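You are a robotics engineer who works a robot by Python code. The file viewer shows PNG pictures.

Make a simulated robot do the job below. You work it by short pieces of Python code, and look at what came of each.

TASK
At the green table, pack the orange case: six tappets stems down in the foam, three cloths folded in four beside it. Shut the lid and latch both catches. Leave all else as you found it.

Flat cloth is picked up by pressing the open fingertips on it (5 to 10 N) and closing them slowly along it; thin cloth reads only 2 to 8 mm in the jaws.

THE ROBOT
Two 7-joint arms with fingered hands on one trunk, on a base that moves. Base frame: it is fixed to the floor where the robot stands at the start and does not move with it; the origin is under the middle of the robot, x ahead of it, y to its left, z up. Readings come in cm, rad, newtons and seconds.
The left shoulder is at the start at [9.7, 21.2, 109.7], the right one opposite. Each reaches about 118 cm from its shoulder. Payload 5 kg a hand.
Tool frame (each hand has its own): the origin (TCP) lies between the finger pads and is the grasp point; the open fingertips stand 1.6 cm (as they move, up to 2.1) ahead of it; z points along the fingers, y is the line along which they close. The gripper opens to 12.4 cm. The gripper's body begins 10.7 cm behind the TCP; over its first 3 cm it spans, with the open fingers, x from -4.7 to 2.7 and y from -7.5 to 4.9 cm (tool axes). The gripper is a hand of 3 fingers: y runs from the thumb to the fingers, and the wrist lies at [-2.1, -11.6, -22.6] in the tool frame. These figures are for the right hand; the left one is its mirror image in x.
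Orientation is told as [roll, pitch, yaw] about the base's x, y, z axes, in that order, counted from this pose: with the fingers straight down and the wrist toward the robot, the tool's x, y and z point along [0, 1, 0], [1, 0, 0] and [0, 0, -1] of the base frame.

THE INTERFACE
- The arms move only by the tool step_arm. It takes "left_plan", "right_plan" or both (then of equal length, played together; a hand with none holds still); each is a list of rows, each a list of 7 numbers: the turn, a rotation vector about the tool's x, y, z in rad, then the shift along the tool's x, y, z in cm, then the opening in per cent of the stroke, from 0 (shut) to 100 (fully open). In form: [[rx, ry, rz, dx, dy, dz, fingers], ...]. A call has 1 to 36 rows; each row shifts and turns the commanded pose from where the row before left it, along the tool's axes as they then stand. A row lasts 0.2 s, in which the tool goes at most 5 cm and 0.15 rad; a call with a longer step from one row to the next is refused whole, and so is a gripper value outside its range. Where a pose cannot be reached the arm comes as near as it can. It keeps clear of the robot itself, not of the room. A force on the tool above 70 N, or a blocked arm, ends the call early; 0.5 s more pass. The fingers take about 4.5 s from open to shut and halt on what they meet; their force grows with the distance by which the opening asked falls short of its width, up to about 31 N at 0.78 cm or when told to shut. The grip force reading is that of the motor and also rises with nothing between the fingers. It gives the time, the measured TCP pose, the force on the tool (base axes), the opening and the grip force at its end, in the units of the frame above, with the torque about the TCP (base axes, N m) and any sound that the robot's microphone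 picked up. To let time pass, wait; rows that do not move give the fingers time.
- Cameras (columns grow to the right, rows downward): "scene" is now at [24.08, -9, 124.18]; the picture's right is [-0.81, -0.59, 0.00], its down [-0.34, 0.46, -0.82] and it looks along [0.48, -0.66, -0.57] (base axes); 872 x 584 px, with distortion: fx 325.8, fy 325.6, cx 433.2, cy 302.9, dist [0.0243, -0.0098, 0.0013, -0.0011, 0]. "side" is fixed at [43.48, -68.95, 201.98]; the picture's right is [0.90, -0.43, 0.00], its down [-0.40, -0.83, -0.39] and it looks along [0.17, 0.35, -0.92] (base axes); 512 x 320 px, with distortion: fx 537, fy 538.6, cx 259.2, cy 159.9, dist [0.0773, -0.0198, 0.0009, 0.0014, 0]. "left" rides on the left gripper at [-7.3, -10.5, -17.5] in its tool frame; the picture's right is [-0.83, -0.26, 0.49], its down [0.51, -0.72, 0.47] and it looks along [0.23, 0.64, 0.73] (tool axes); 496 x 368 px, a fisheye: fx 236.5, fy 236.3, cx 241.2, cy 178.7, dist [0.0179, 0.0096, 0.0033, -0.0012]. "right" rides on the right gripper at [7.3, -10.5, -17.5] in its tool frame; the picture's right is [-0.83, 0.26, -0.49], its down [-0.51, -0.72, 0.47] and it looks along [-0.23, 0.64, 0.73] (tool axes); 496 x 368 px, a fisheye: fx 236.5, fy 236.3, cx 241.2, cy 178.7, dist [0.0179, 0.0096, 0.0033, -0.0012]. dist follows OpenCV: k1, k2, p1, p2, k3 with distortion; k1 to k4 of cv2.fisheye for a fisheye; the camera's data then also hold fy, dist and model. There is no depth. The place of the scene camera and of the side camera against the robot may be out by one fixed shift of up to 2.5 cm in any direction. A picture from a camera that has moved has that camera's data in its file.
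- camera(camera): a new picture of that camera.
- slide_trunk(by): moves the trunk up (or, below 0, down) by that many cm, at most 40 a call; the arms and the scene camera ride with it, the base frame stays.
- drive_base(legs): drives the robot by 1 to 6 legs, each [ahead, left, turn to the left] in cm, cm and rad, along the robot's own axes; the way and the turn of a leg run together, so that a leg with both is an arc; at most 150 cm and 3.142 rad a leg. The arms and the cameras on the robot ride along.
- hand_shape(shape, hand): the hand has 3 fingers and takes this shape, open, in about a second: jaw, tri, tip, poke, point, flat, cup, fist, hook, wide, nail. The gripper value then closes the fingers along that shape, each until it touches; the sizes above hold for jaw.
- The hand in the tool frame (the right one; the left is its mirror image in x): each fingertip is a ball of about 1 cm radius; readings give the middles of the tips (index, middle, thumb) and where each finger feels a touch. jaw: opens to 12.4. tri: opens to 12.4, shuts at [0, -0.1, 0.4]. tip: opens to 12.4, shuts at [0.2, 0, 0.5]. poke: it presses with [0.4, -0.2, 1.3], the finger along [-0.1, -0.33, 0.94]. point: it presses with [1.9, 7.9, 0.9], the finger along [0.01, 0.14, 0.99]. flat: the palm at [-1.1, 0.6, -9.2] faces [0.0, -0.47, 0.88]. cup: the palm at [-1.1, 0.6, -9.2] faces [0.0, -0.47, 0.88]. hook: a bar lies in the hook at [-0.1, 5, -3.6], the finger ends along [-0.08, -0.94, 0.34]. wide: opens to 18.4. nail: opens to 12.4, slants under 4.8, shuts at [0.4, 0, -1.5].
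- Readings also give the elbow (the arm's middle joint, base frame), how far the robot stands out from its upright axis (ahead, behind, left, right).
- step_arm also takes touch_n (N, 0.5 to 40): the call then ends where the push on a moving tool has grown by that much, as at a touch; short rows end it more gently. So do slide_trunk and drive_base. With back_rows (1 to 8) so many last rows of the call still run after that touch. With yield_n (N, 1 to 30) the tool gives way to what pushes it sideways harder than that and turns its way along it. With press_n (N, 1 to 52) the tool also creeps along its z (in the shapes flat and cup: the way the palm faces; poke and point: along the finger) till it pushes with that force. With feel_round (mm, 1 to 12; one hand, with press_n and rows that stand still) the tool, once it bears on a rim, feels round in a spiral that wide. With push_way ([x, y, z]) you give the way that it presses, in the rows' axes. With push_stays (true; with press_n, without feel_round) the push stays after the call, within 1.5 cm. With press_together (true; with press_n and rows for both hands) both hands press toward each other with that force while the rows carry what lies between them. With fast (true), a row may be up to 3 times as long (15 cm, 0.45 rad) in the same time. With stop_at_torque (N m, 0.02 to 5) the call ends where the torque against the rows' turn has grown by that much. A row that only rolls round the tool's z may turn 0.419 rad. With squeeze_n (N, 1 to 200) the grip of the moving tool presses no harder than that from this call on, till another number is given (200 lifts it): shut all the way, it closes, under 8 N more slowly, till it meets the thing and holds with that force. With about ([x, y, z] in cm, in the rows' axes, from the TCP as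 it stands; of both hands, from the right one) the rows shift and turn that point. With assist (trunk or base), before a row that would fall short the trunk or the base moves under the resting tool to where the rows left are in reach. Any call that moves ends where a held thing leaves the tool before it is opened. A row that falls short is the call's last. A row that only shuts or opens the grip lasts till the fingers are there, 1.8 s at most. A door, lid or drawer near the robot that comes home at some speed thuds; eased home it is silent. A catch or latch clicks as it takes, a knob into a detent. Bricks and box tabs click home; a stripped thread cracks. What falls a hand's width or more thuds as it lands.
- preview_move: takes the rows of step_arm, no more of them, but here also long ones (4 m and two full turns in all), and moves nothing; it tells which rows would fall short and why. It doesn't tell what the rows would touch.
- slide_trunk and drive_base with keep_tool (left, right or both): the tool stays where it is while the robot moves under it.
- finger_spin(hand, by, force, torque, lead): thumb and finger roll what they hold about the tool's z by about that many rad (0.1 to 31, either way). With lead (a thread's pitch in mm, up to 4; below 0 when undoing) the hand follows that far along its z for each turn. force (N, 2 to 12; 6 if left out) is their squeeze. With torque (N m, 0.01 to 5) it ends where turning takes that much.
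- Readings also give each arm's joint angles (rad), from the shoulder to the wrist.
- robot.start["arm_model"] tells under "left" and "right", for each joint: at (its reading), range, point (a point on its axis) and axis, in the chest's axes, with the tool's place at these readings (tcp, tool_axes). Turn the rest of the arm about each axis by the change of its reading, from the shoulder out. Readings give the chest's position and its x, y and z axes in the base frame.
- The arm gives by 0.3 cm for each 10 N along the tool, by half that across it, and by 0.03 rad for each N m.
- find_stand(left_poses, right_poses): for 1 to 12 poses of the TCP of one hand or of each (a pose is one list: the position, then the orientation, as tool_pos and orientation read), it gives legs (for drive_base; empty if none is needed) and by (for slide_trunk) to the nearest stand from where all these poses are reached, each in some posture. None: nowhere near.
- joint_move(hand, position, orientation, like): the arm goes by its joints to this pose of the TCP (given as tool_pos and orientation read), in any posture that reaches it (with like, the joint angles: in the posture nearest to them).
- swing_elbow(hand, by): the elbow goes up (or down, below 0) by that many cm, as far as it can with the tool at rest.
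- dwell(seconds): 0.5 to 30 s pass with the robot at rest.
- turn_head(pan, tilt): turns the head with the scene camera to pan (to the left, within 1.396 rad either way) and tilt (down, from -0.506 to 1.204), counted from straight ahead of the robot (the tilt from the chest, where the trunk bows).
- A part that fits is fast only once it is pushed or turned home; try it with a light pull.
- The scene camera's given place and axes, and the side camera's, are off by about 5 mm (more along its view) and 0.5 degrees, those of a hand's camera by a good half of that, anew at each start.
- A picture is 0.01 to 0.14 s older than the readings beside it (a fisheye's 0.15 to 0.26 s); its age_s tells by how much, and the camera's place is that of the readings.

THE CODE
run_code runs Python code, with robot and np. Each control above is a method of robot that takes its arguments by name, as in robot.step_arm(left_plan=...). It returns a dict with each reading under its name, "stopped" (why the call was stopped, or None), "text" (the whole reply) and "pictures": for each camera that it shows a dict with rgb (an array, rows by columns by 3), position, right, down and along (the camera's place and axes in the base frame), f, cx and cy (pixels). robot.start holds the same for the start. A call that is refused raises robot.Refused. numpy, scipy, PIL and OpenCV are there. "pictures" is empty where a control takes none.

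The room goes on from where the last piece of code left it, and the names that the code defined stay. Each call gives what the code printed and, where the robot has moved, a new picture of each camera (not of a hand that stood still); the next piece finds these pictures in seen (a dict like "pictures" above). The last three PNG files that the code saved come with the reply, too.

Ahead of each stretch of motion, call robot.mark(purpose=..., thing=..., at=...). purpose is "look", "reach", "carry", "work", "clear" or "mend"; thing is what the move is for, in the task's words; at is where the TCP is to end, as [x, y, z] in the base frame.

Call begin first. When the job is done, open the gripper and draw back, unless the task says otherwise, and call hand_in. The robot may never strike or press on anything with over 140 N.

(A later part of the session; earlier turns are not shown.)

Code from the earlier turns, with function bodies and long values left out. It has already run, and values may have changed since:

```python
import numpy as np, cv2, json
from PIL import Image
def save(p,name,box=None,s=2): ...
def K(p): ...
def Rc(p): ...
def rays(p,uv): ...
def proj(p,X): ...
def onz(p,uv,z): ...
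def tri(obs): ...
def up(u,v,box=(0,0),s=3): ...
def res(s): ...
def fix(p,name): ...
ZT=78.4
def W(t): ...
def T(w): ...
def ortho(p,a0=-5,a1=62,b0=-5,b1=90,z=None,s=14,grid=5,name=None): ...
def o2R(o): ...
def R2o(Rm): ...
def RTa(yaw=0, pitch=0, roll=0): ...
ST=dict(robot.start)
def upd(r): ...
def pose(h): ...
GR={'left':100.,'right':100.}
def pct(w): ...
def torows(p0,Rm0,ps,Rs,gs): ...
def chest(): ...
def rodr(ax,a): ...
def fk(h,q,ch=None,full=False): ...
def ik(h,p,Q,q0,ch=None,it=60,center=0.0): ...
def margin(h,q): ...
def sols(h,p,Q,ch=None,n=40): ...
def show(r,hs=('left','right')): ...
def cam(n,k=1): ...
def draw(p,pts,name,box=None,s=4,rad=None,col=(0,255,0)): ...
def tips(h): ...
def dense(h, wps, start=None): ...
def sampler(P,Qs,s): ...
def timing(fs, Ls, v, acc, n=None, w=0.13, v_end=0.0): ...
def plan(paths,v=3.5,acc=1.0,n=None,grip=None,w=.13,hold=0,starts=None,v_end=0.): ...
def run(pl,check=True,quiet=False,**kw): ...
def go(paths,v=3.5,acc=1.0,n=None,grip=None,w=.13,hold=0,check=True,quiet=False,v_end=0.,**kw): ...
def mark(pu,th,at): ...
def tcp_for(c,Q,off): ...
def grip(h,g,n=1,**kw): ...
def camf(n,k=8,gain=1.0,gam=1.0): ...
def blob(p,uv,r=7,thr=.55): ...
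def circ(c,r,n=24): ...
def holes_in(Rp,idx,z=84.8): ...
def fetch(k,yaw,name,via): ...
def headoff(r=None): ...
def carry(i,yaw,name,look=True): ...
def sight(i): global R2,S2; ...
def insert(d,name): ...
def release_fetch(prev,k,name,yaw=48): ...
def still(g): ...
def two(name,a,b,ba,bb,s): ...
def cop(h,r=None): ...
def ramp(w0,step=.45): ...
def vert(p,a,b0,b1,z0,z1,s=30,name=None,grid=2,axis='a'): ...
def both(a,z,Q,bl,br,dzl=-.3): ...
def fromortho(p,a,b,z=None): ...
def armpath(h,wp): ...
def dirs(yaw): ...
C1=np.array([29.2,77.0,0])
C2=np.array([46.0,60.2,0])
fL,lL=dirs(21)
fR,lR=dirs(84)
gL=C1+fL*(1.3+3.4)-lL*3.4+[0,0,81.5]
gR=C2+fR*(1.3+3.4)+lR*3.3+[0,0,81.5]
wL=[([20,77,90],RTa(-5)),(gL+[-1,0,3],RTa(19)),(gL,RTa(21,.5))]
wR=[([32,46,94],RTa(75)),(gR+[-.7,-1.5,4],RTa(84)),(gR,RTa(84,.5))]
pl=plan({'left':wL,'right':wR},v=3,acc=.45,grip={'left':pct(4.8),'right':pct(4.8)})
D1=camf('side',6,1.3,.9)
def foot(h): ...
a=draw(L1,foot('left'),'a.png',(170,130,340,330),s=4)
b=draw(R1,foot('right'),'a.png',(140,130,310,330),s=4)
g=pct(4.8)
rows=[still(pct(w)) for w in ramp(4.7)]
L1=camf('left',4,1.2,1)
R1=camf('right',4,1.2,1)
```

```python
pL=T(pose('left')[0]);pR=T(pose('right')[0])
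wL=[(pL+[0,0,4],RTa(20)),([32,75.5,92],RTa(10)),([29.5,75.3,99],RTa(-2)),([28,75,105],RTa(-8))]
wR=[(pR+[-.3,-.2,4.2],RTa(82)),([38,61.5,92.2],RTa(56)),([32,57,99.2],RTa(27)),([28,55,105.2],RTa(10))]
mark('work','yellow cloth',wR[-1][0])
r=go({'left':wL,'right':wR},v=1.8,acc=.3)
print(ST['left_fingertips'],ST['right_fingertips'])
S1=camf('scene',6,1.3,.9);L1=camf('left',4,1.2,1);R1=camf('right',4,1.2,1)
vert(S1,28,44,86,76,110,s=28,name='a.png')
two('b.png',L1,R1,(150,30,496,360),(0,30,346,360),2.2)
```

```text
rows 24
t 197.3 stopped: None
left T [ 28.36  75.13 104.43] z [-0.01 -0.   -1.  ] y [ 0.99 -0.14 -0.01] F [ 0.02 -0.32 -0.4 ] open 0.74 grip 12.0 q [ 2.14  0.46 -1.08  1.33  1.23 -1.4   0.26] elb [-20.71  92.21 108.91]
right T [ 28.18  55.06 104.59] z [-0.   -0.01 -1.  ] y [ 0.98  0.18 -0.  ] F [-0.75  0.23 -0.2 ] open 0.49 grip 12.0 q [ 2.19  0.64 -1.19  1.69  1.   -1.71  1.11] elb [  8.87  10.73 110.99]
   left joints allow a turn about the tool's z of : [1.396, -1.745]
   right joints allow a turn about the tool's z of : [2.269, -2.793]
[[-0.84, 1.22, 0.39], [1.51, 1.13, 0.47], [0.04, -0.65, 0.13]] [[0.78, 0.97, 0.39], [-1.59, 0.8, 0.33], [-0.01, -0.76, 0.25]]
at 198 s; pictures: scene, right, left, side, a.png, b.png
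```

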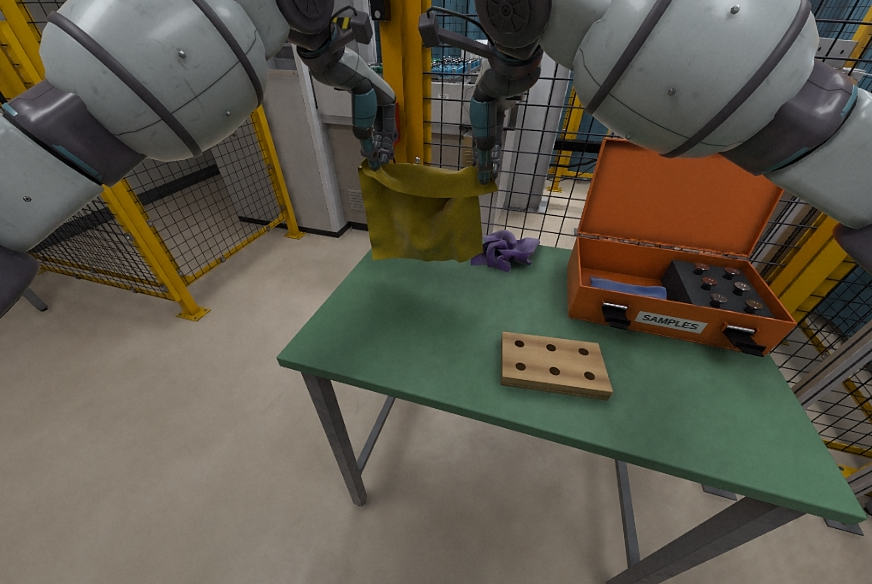

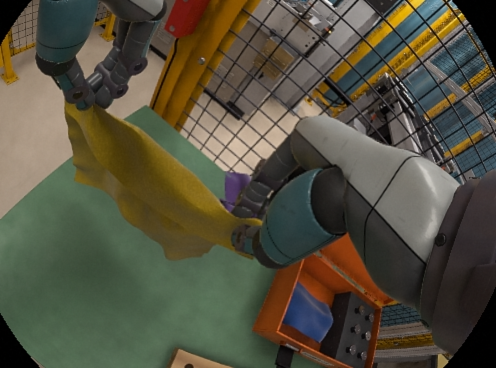

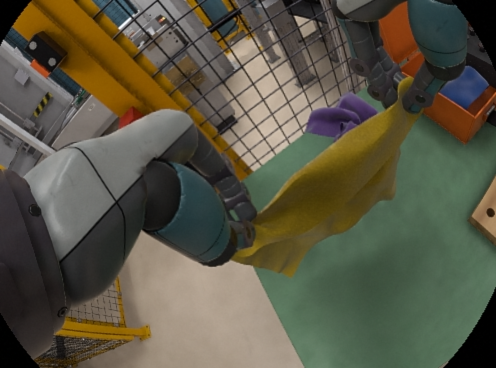

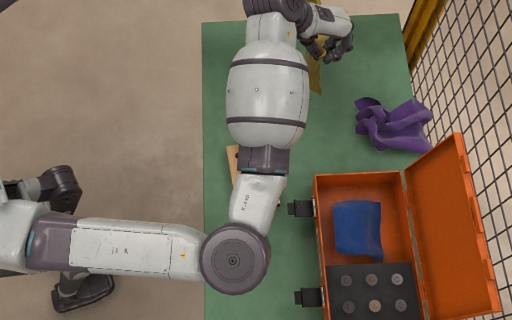

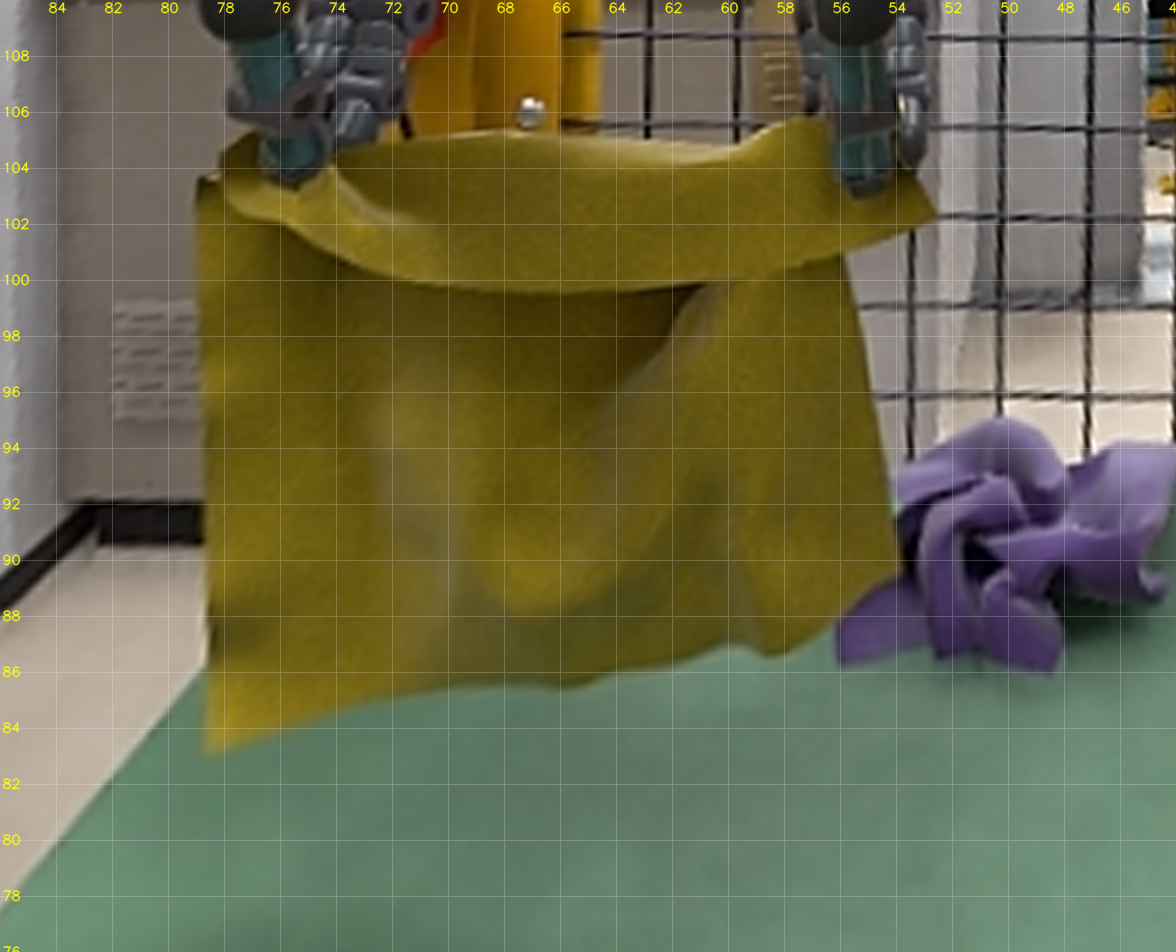

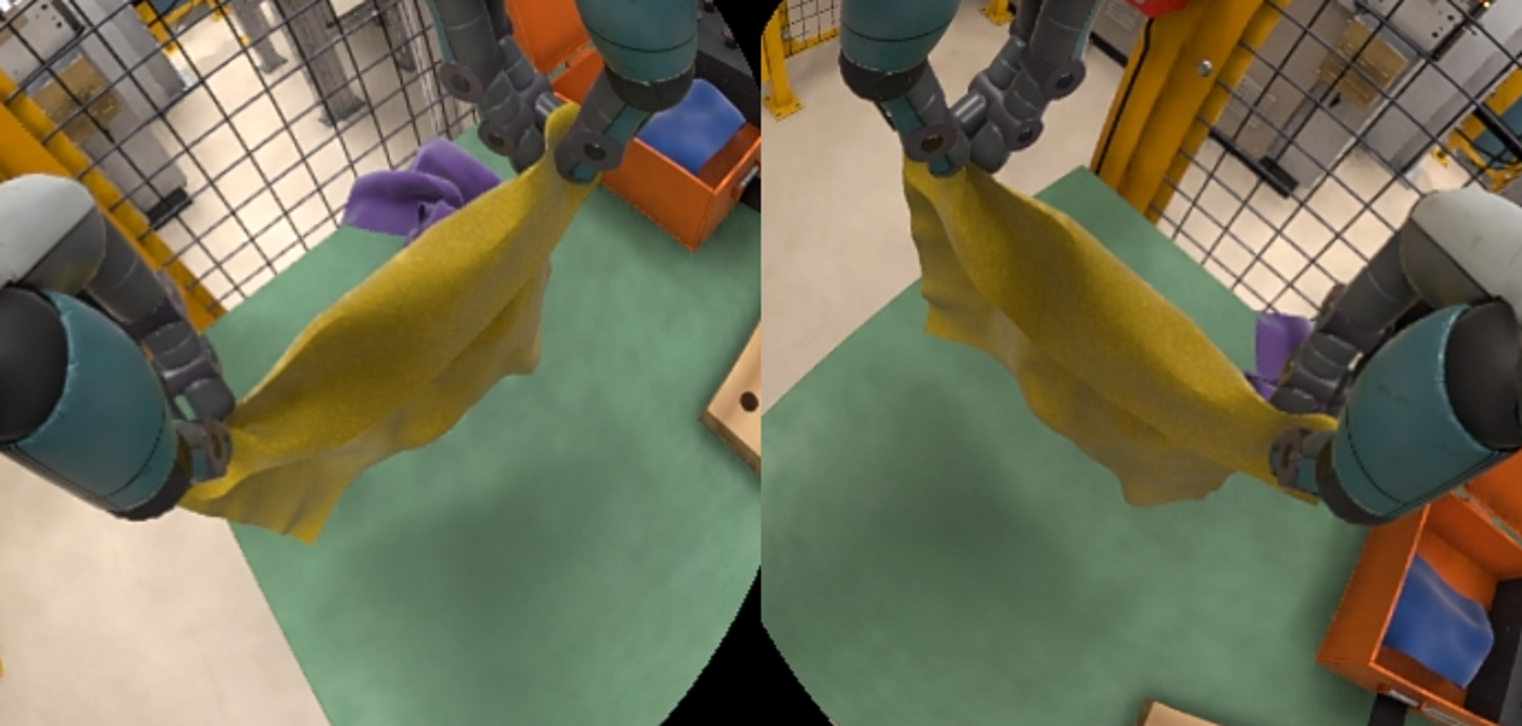

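```python
S1=camf('scene',8,1.8,.9);L1=camf('left',6,1.5,1);R1=camf('right',6,1.5,1);D1=camf('side',8,1.4,1)
save(S1,'a.png',(345,145,525,280),s=7)
two('b.png',L1,R1,(220,70,430,290),(50,90,270,280),3.5)
save(D1,'c.png',(270,0,370,110),s=8)
```

```text
at 198 s; pictures: a.png, b.png, c.png
```

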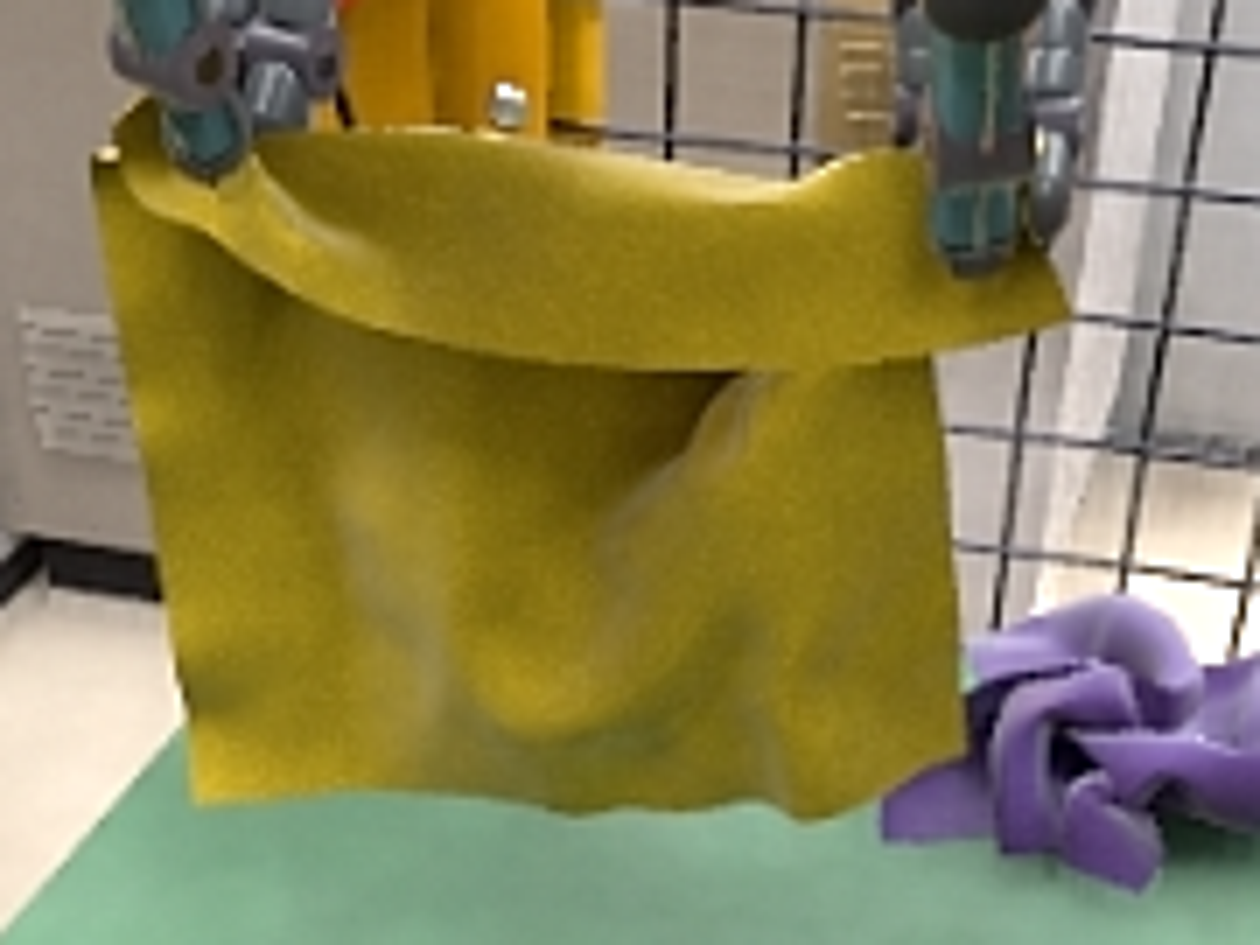

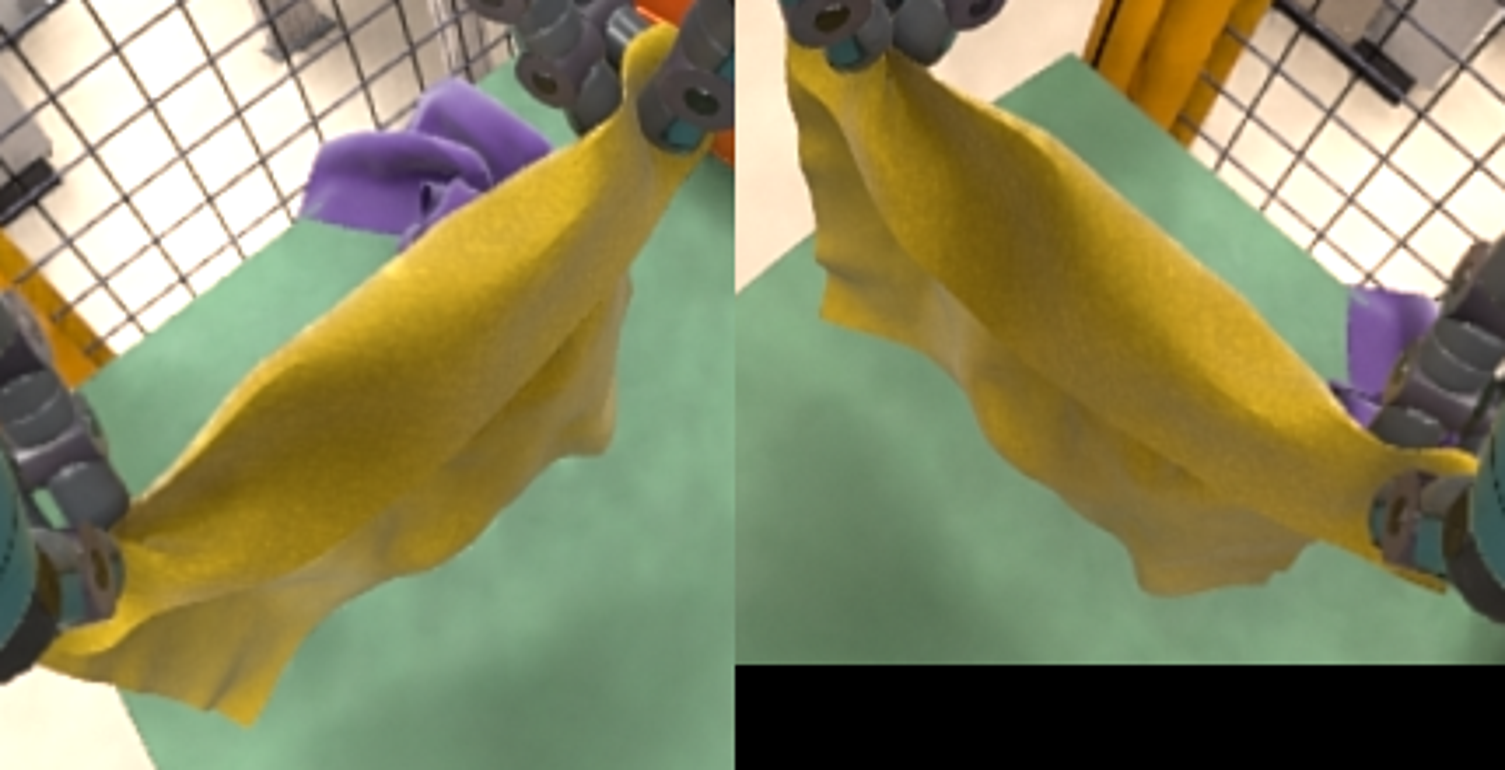

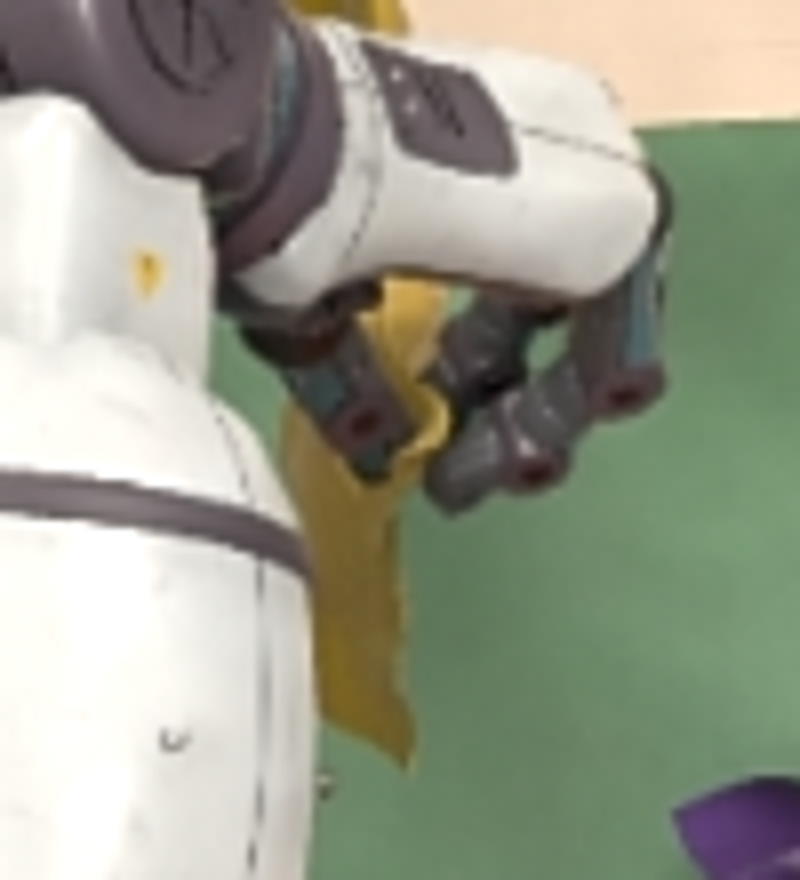

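```python
sb=(345,145)
print('BL',*[T(x) if i==0 else x for i,x in enumerate(tri([(S1,up(192,805,sb,7)),(L1,up(252,727,(220,70),3.5)),(R1,up(820-735,318,(50,90),3.5))]))])
print('BR',*[T(x) if i==0 else x for i,x in enumerate(tri([(S1,up(966,750,sb,7)),(D1,up(408,771,(270,0),8))]))])
print('BM',*[T(x) if i==0 else x for i,x in enumerate(tri([(S1,up(805,823,sb,7)),(L1,up(603,455,(220,70),3.5)),(R1,up(1150-735,595,(50,90),3.5))]))])
print('TR',*[T(x) if i==0 else x for i,x in enumerate(tri([(S1,up(1073,320,sb,7)),(R1,up(1445-735,592,(50,90),3.5))]))])
```

```text
BL [27.06 77.78 84.  ] [array([ 1.5, -0. ]), array([-1.3,  1.3]), array([-0.3,  0.3])]
BR [29.92 54.04 88.47] [array([0.4, 0.3]), array([ 0.1, -0.4])]
BM [26.49 57.81 87.45] [array([ 1.4, -0.1]), array([ 0.7, -0. ]), array([-1.9, -1.4])]
TR [ 27.04  52.27 102.62] [array([ 0.7, -0.4]), array([-1.2, -0.2])]
at 198 s; pictures: none, as the robot has not moved
```

```python
def pair(a,z,pitch,bl,br,yl=-5,yr=8): return ([a,bl,z-.2],RTa(yl,pitch)),([a,br,z],RTa(yr,pitch))
bl,br=75.3,54.6
w=[pair(34,101.5,0,bl,br),pair(30,94,5,bl,br),pair(21,86.5,3,bl,br),pair(13,84.5,-12,bl,br),pair(6,84.2,-25,bl,br)]
mark('work','yellow cloth',w[-1][1][0])
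r=go({'left':[x[0] for x in w],'right':[x[1] for x in w]},v=1.8,acc=.35)
S1=camf('scene',6,1.3,.9);L1=camf('left',4,1.2,1);R1=camf('right',4,1.2,1);D1=camf('side',6,1.2,1)
ortho(D1,-3,38,44,86,s=24,name='a.png')
two('b.png',L1,R1,(150,0,496,360),(0,0,346,360),2.2)
```

```text
rows 29
t 204.1 stopped: None
left T [ 5.94 75.23 83.92] z [-0.42  0.03 -0.91] y [ 0.9  -0.08 -0.42] F [ 0.01 -0.54 -0.6 ] open 0.73 grip 12.1 q [ 1.91  0.73 -1.2   1.8   1.3  -1.61  0.52] elb [-32.15  99.6  100.3 ]
right T [ 6.03 54.71 84.19] z [-0.42 -0.06 -0.91] y [ 0.9   0.12 -0.42] F [-0.47  0.35 -0.1 ] open 0.49 grip 11.5 q [ 1.96  0.67 -1.29  2.02  1.25 -1.77  1.53] elb [  7.8    9.12 101.29]
   left joints allow a turn about the tool's z of : [2.618, -2.793]
   right joints allow a turn about the tool's z of : [2.094, -4.189]
at 204 s; pictures: scene, right, left, side, a.png, b.png
```

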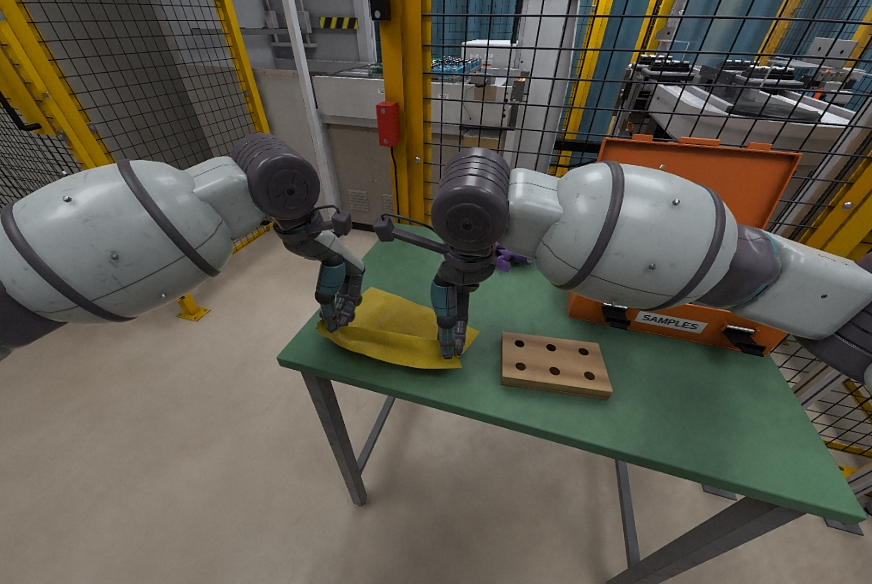

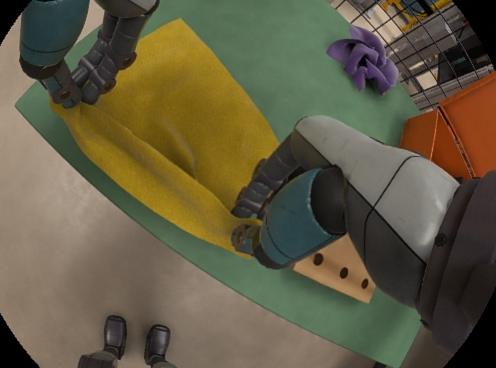

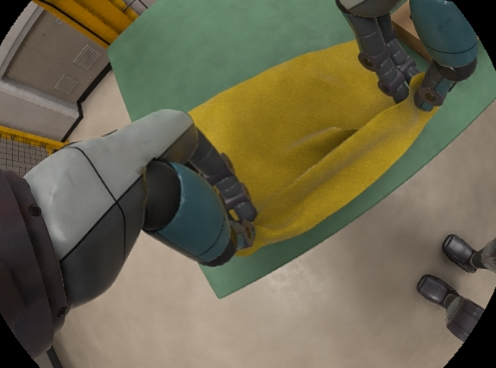

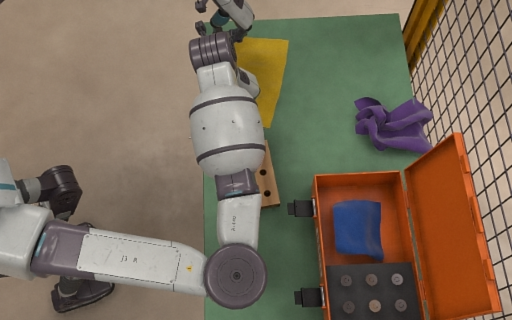

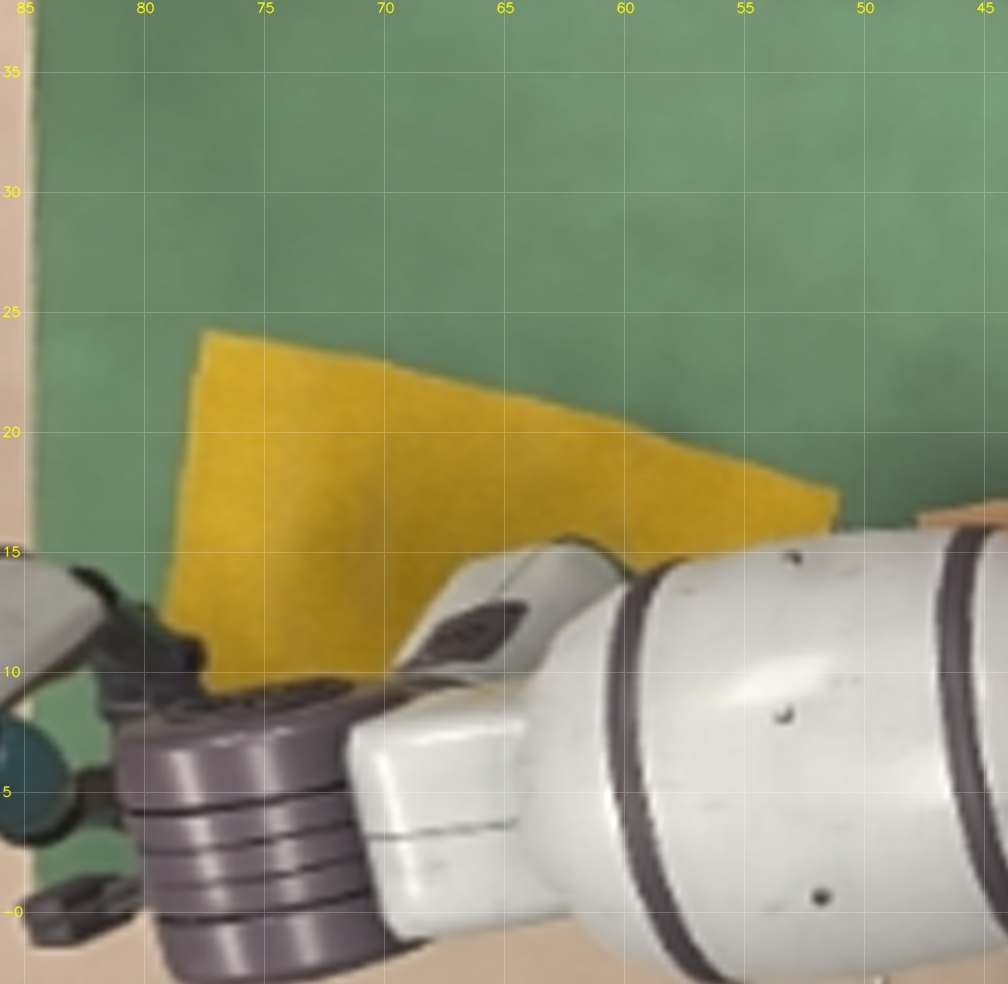

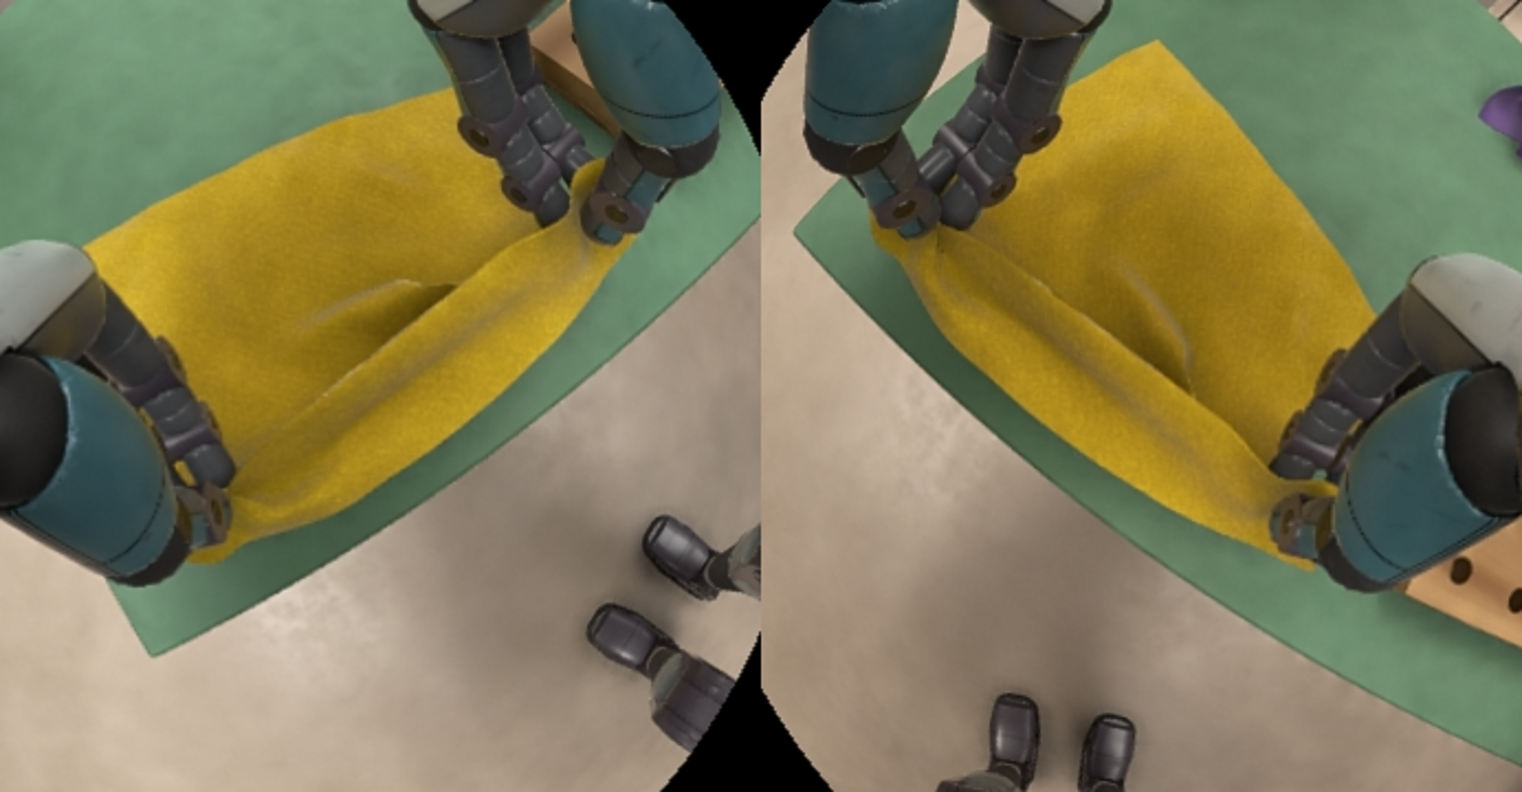

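```python
w=[pair(6.2,82.2,-14,bl,br),pair(6.4,80.2,0,bl,br)]
mark('work','yellow cloth',w[-1][1][0])
r=go({'left':[x[0] for x in w],'right':[x[1] for x in w]},v=1.2,acc=.4)
rows=[[0,0,0,0,0,.2,0]]+[still(0)]*2
r=show(robot.step_arm(left_plan=rows,right_plan=rows,press_n=3))
rows=[still(pct(w)) for w in (1.5,2,2.5,3,3.5,4,4.5,5,5.5,6)]
r=show(robot.step_arm(left_plan=rows,right_plan=rows,press_n=3));GR['left']=GR['right']=pct(6)
S1=camf('scene',6,1.3,.9);L1=camf('left',4,1.2,1);R1=camf('right',4,1.2,1);D1=camf('side',6,1.2,1)
ortho(S1,-3,38,44,86,s=24,name='a.png')
two('b.png',L1,R1,(150,0,496,360),(0,0,346,360),2.2)
```

```text
rows 7
t 205.9 stopped: None
left T [ 6.43 75.3  80.04] z [ 0.  0. -1.] y [ 1.   -0.09  0.  ] F [ 0.22 -0.78 -0.1 ] open 0.72 grip 12.1 q [ 1.72  0.92 -1.16  2.05  0.97 -1.18  0.62] elb [-41.62 102.57  96.7 ]
right T [ 6.39 54.57 80.19] z [ 0.  0. -1.] y [0.99 0.14 0.  ] F [-0.32  0.52 -0.2 ] open 0.49 grip 11.9 q [ 1.93  0.69 -1.46  2.24  0.73 -1.76  1.7 ] elb [ 7.31  8.23 99.91]
   left joints allow a turn about the tool's z of : [3.491, -2.269]
   right joints allow a turn about the tool's z of : [1.222, -4.538]
t 207.1 stopped: None
left T [ 6.43 75.26 79.55] z [ 0.  0. -1.] y [ 1.   -0.09  0.  ] F [-0.11 -0.26  1.1 ] open 0.72 grip 12.1 q [ 1.72  0.91 -1.16  2.04  0.97 -1.18  0.62] elb [-41.67 102.43  96.51]
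right T [ 6.41 54.62 79.75] z [ 0.    0.01 -1.  ] y [0.99 0.14 0.  ] F [-0.54 -0.01  2.1 ] open 0.49 grip 12.0 q [ 1.92  0.69 -1.46  2.24  0.72 -1.76  1.7 ] elb [ 7.21  8.18 99.59]
   left_mean force : [-0.3, -0.33, 0.56]
   right_mean force : [-0.12, 0.58, 0.76]
   left joints allow a turn about the tool's z of : [3.491, -2.269]
   right joints allow a turn about the tool's z of : [1.222, -4.538]
t 211.6 stopped: None
left T [ 6.43 75.27 79.56] z [ 0.  0. -1.] y [ 1.   -0.09  0.  ] F [0.36 0.69 2.9 ] open 6.28 grip 0.1 q [ 1.71  0.92 -1.16  2.05  0.96 -1.18  0.62] elb [-41.72 102.56  96.4 ]
right T [ 6.37 54.6  79.78] z [ 0.    0.01 -1.  ] y [0.99 0.14 0.  ] F [-0.84  0.19  3.6 ] open 6.1 grip 0.1 q [ 1.92  0.69 -1.46  2.24  0.72 -1.76  1.7 ] elb [ 7.19  8.19 99.49]
   left_mean force : [-0.46, 0.31, 2.96]
   right_mean force : [-0.73, 0.41, 2.83]
   left joints allow a turn about the tool's z of : [3.491, -2.269]
   right joints allow a turn about the tool's z of : [1.222, -4.538]
at 212 s; pictures: scene, right, left, side, a.png, b.png
```

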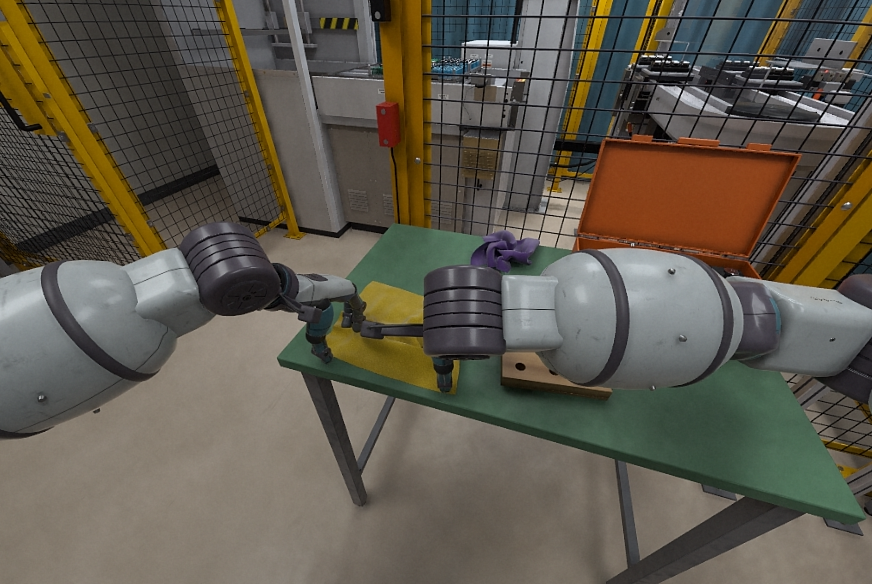

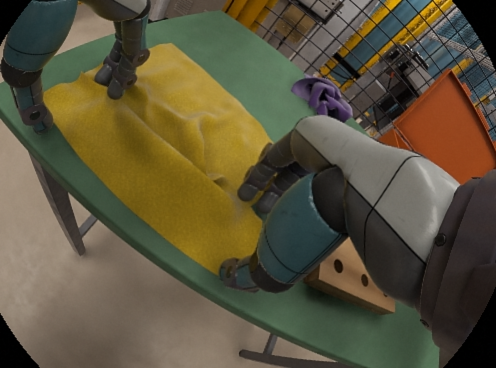

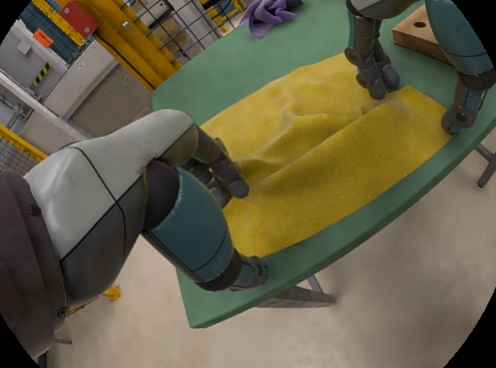

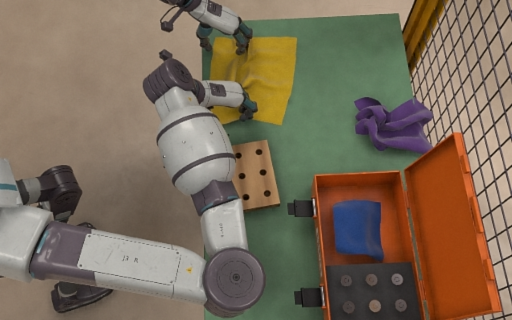

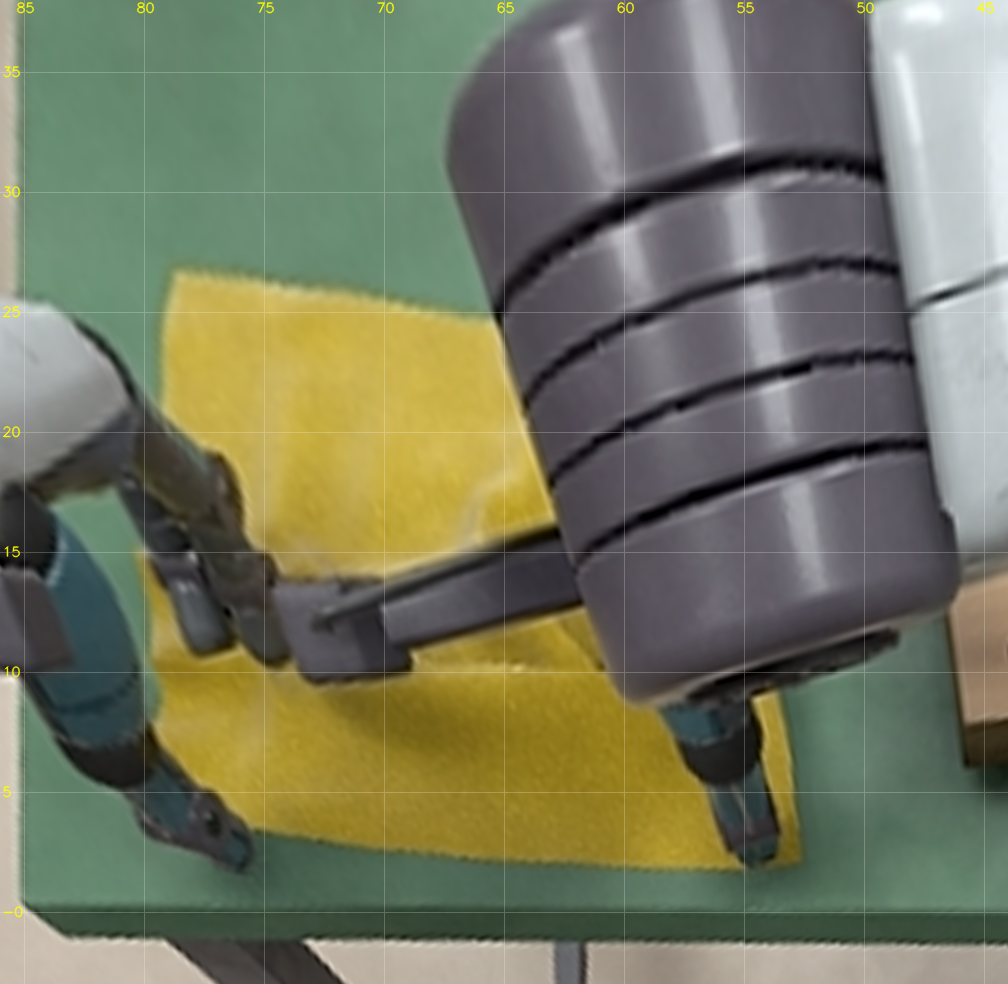

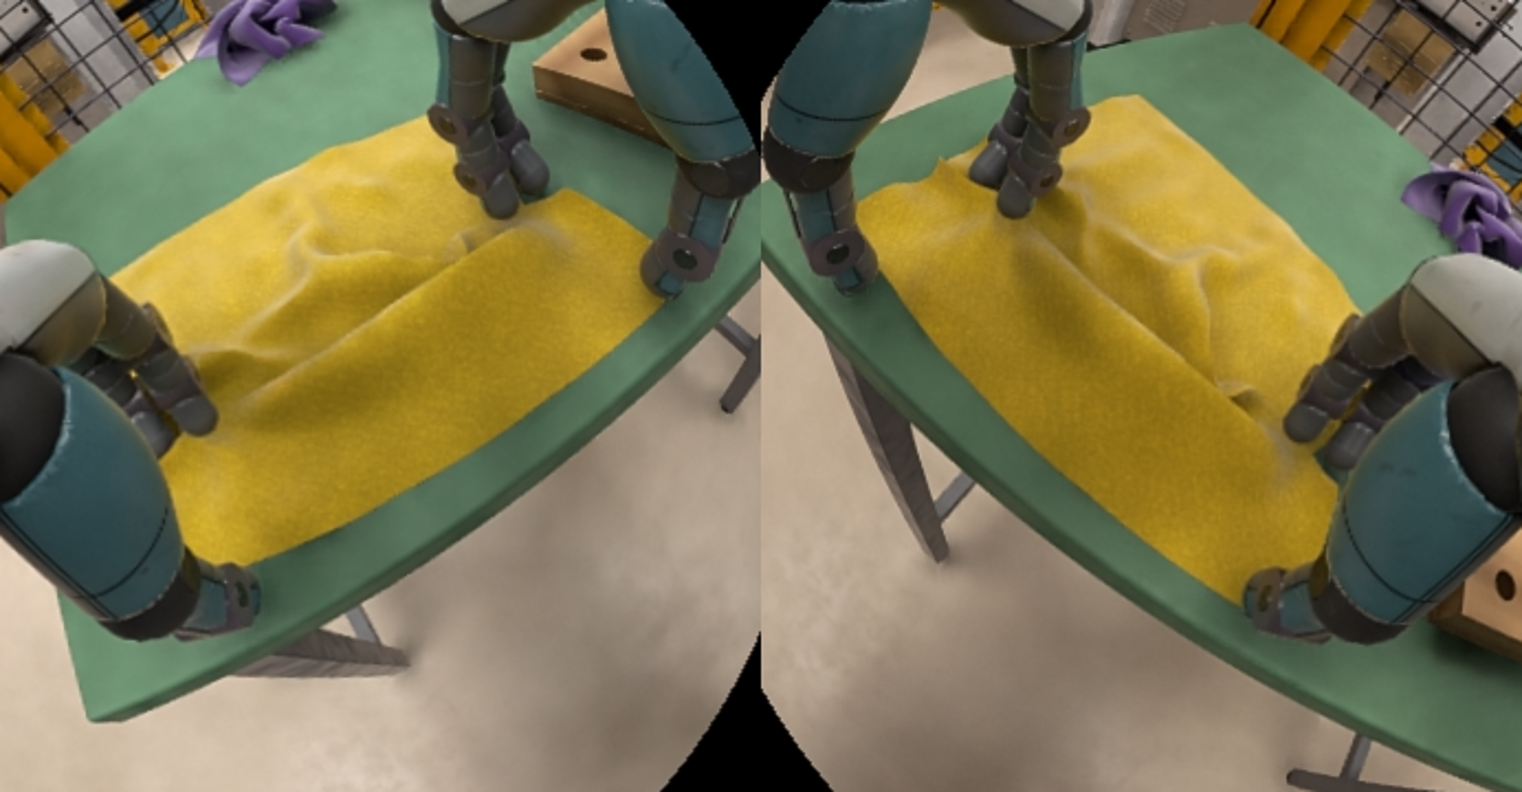

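```python
ws=np.linspace(6.1,12.4,12)[1:]
rows=[still(pct(6))]*2+[[0,0,0,0,.287,0,pct(w)] for w in ws]+[still(100)]
mark('work','yellow cloth',[9.5,55,79.7])
r=show(robot.step_arm(right_plan=rows,press_n=8),['right']);GR['right']=100;print(cop('right'))
S1=camf('scene',6,1.3,.9);L1=camf('left',4,1.2,1);R1=camf('right',4,1.2,1);D1=camf('side',6,1.2,1)
ortho(D1,-3,38,44,86,s=24,name='a.png')
two('b.png',L1,R1,(150,0,496,360),(0,0,346,360),2.2)
```

```text
t 215.2 stopped: None
right T [ 9.53 55.09 79.45] z [ 0.01  0.01 -1.  ] y [0.99 0.14 0.01] F [-0.48  0.12  5.4 ] open 11.73 grip 0.2 q [ 1.91  0.69 -1.45  2.17  0.7  -1.71  1.64] elb [ 7.14  7.83 99.39]
   right_touch : [None, [-1.07, 8.19, 1.48], None]
   right joints allow a turn about the tool's z of : [1.222, -4.538]
(array([0.11, 8.86]), array([ 0.23, -0.39, -5.4 ]))
at 216 s; pictures: scene, right, side, a.png, b.png
```

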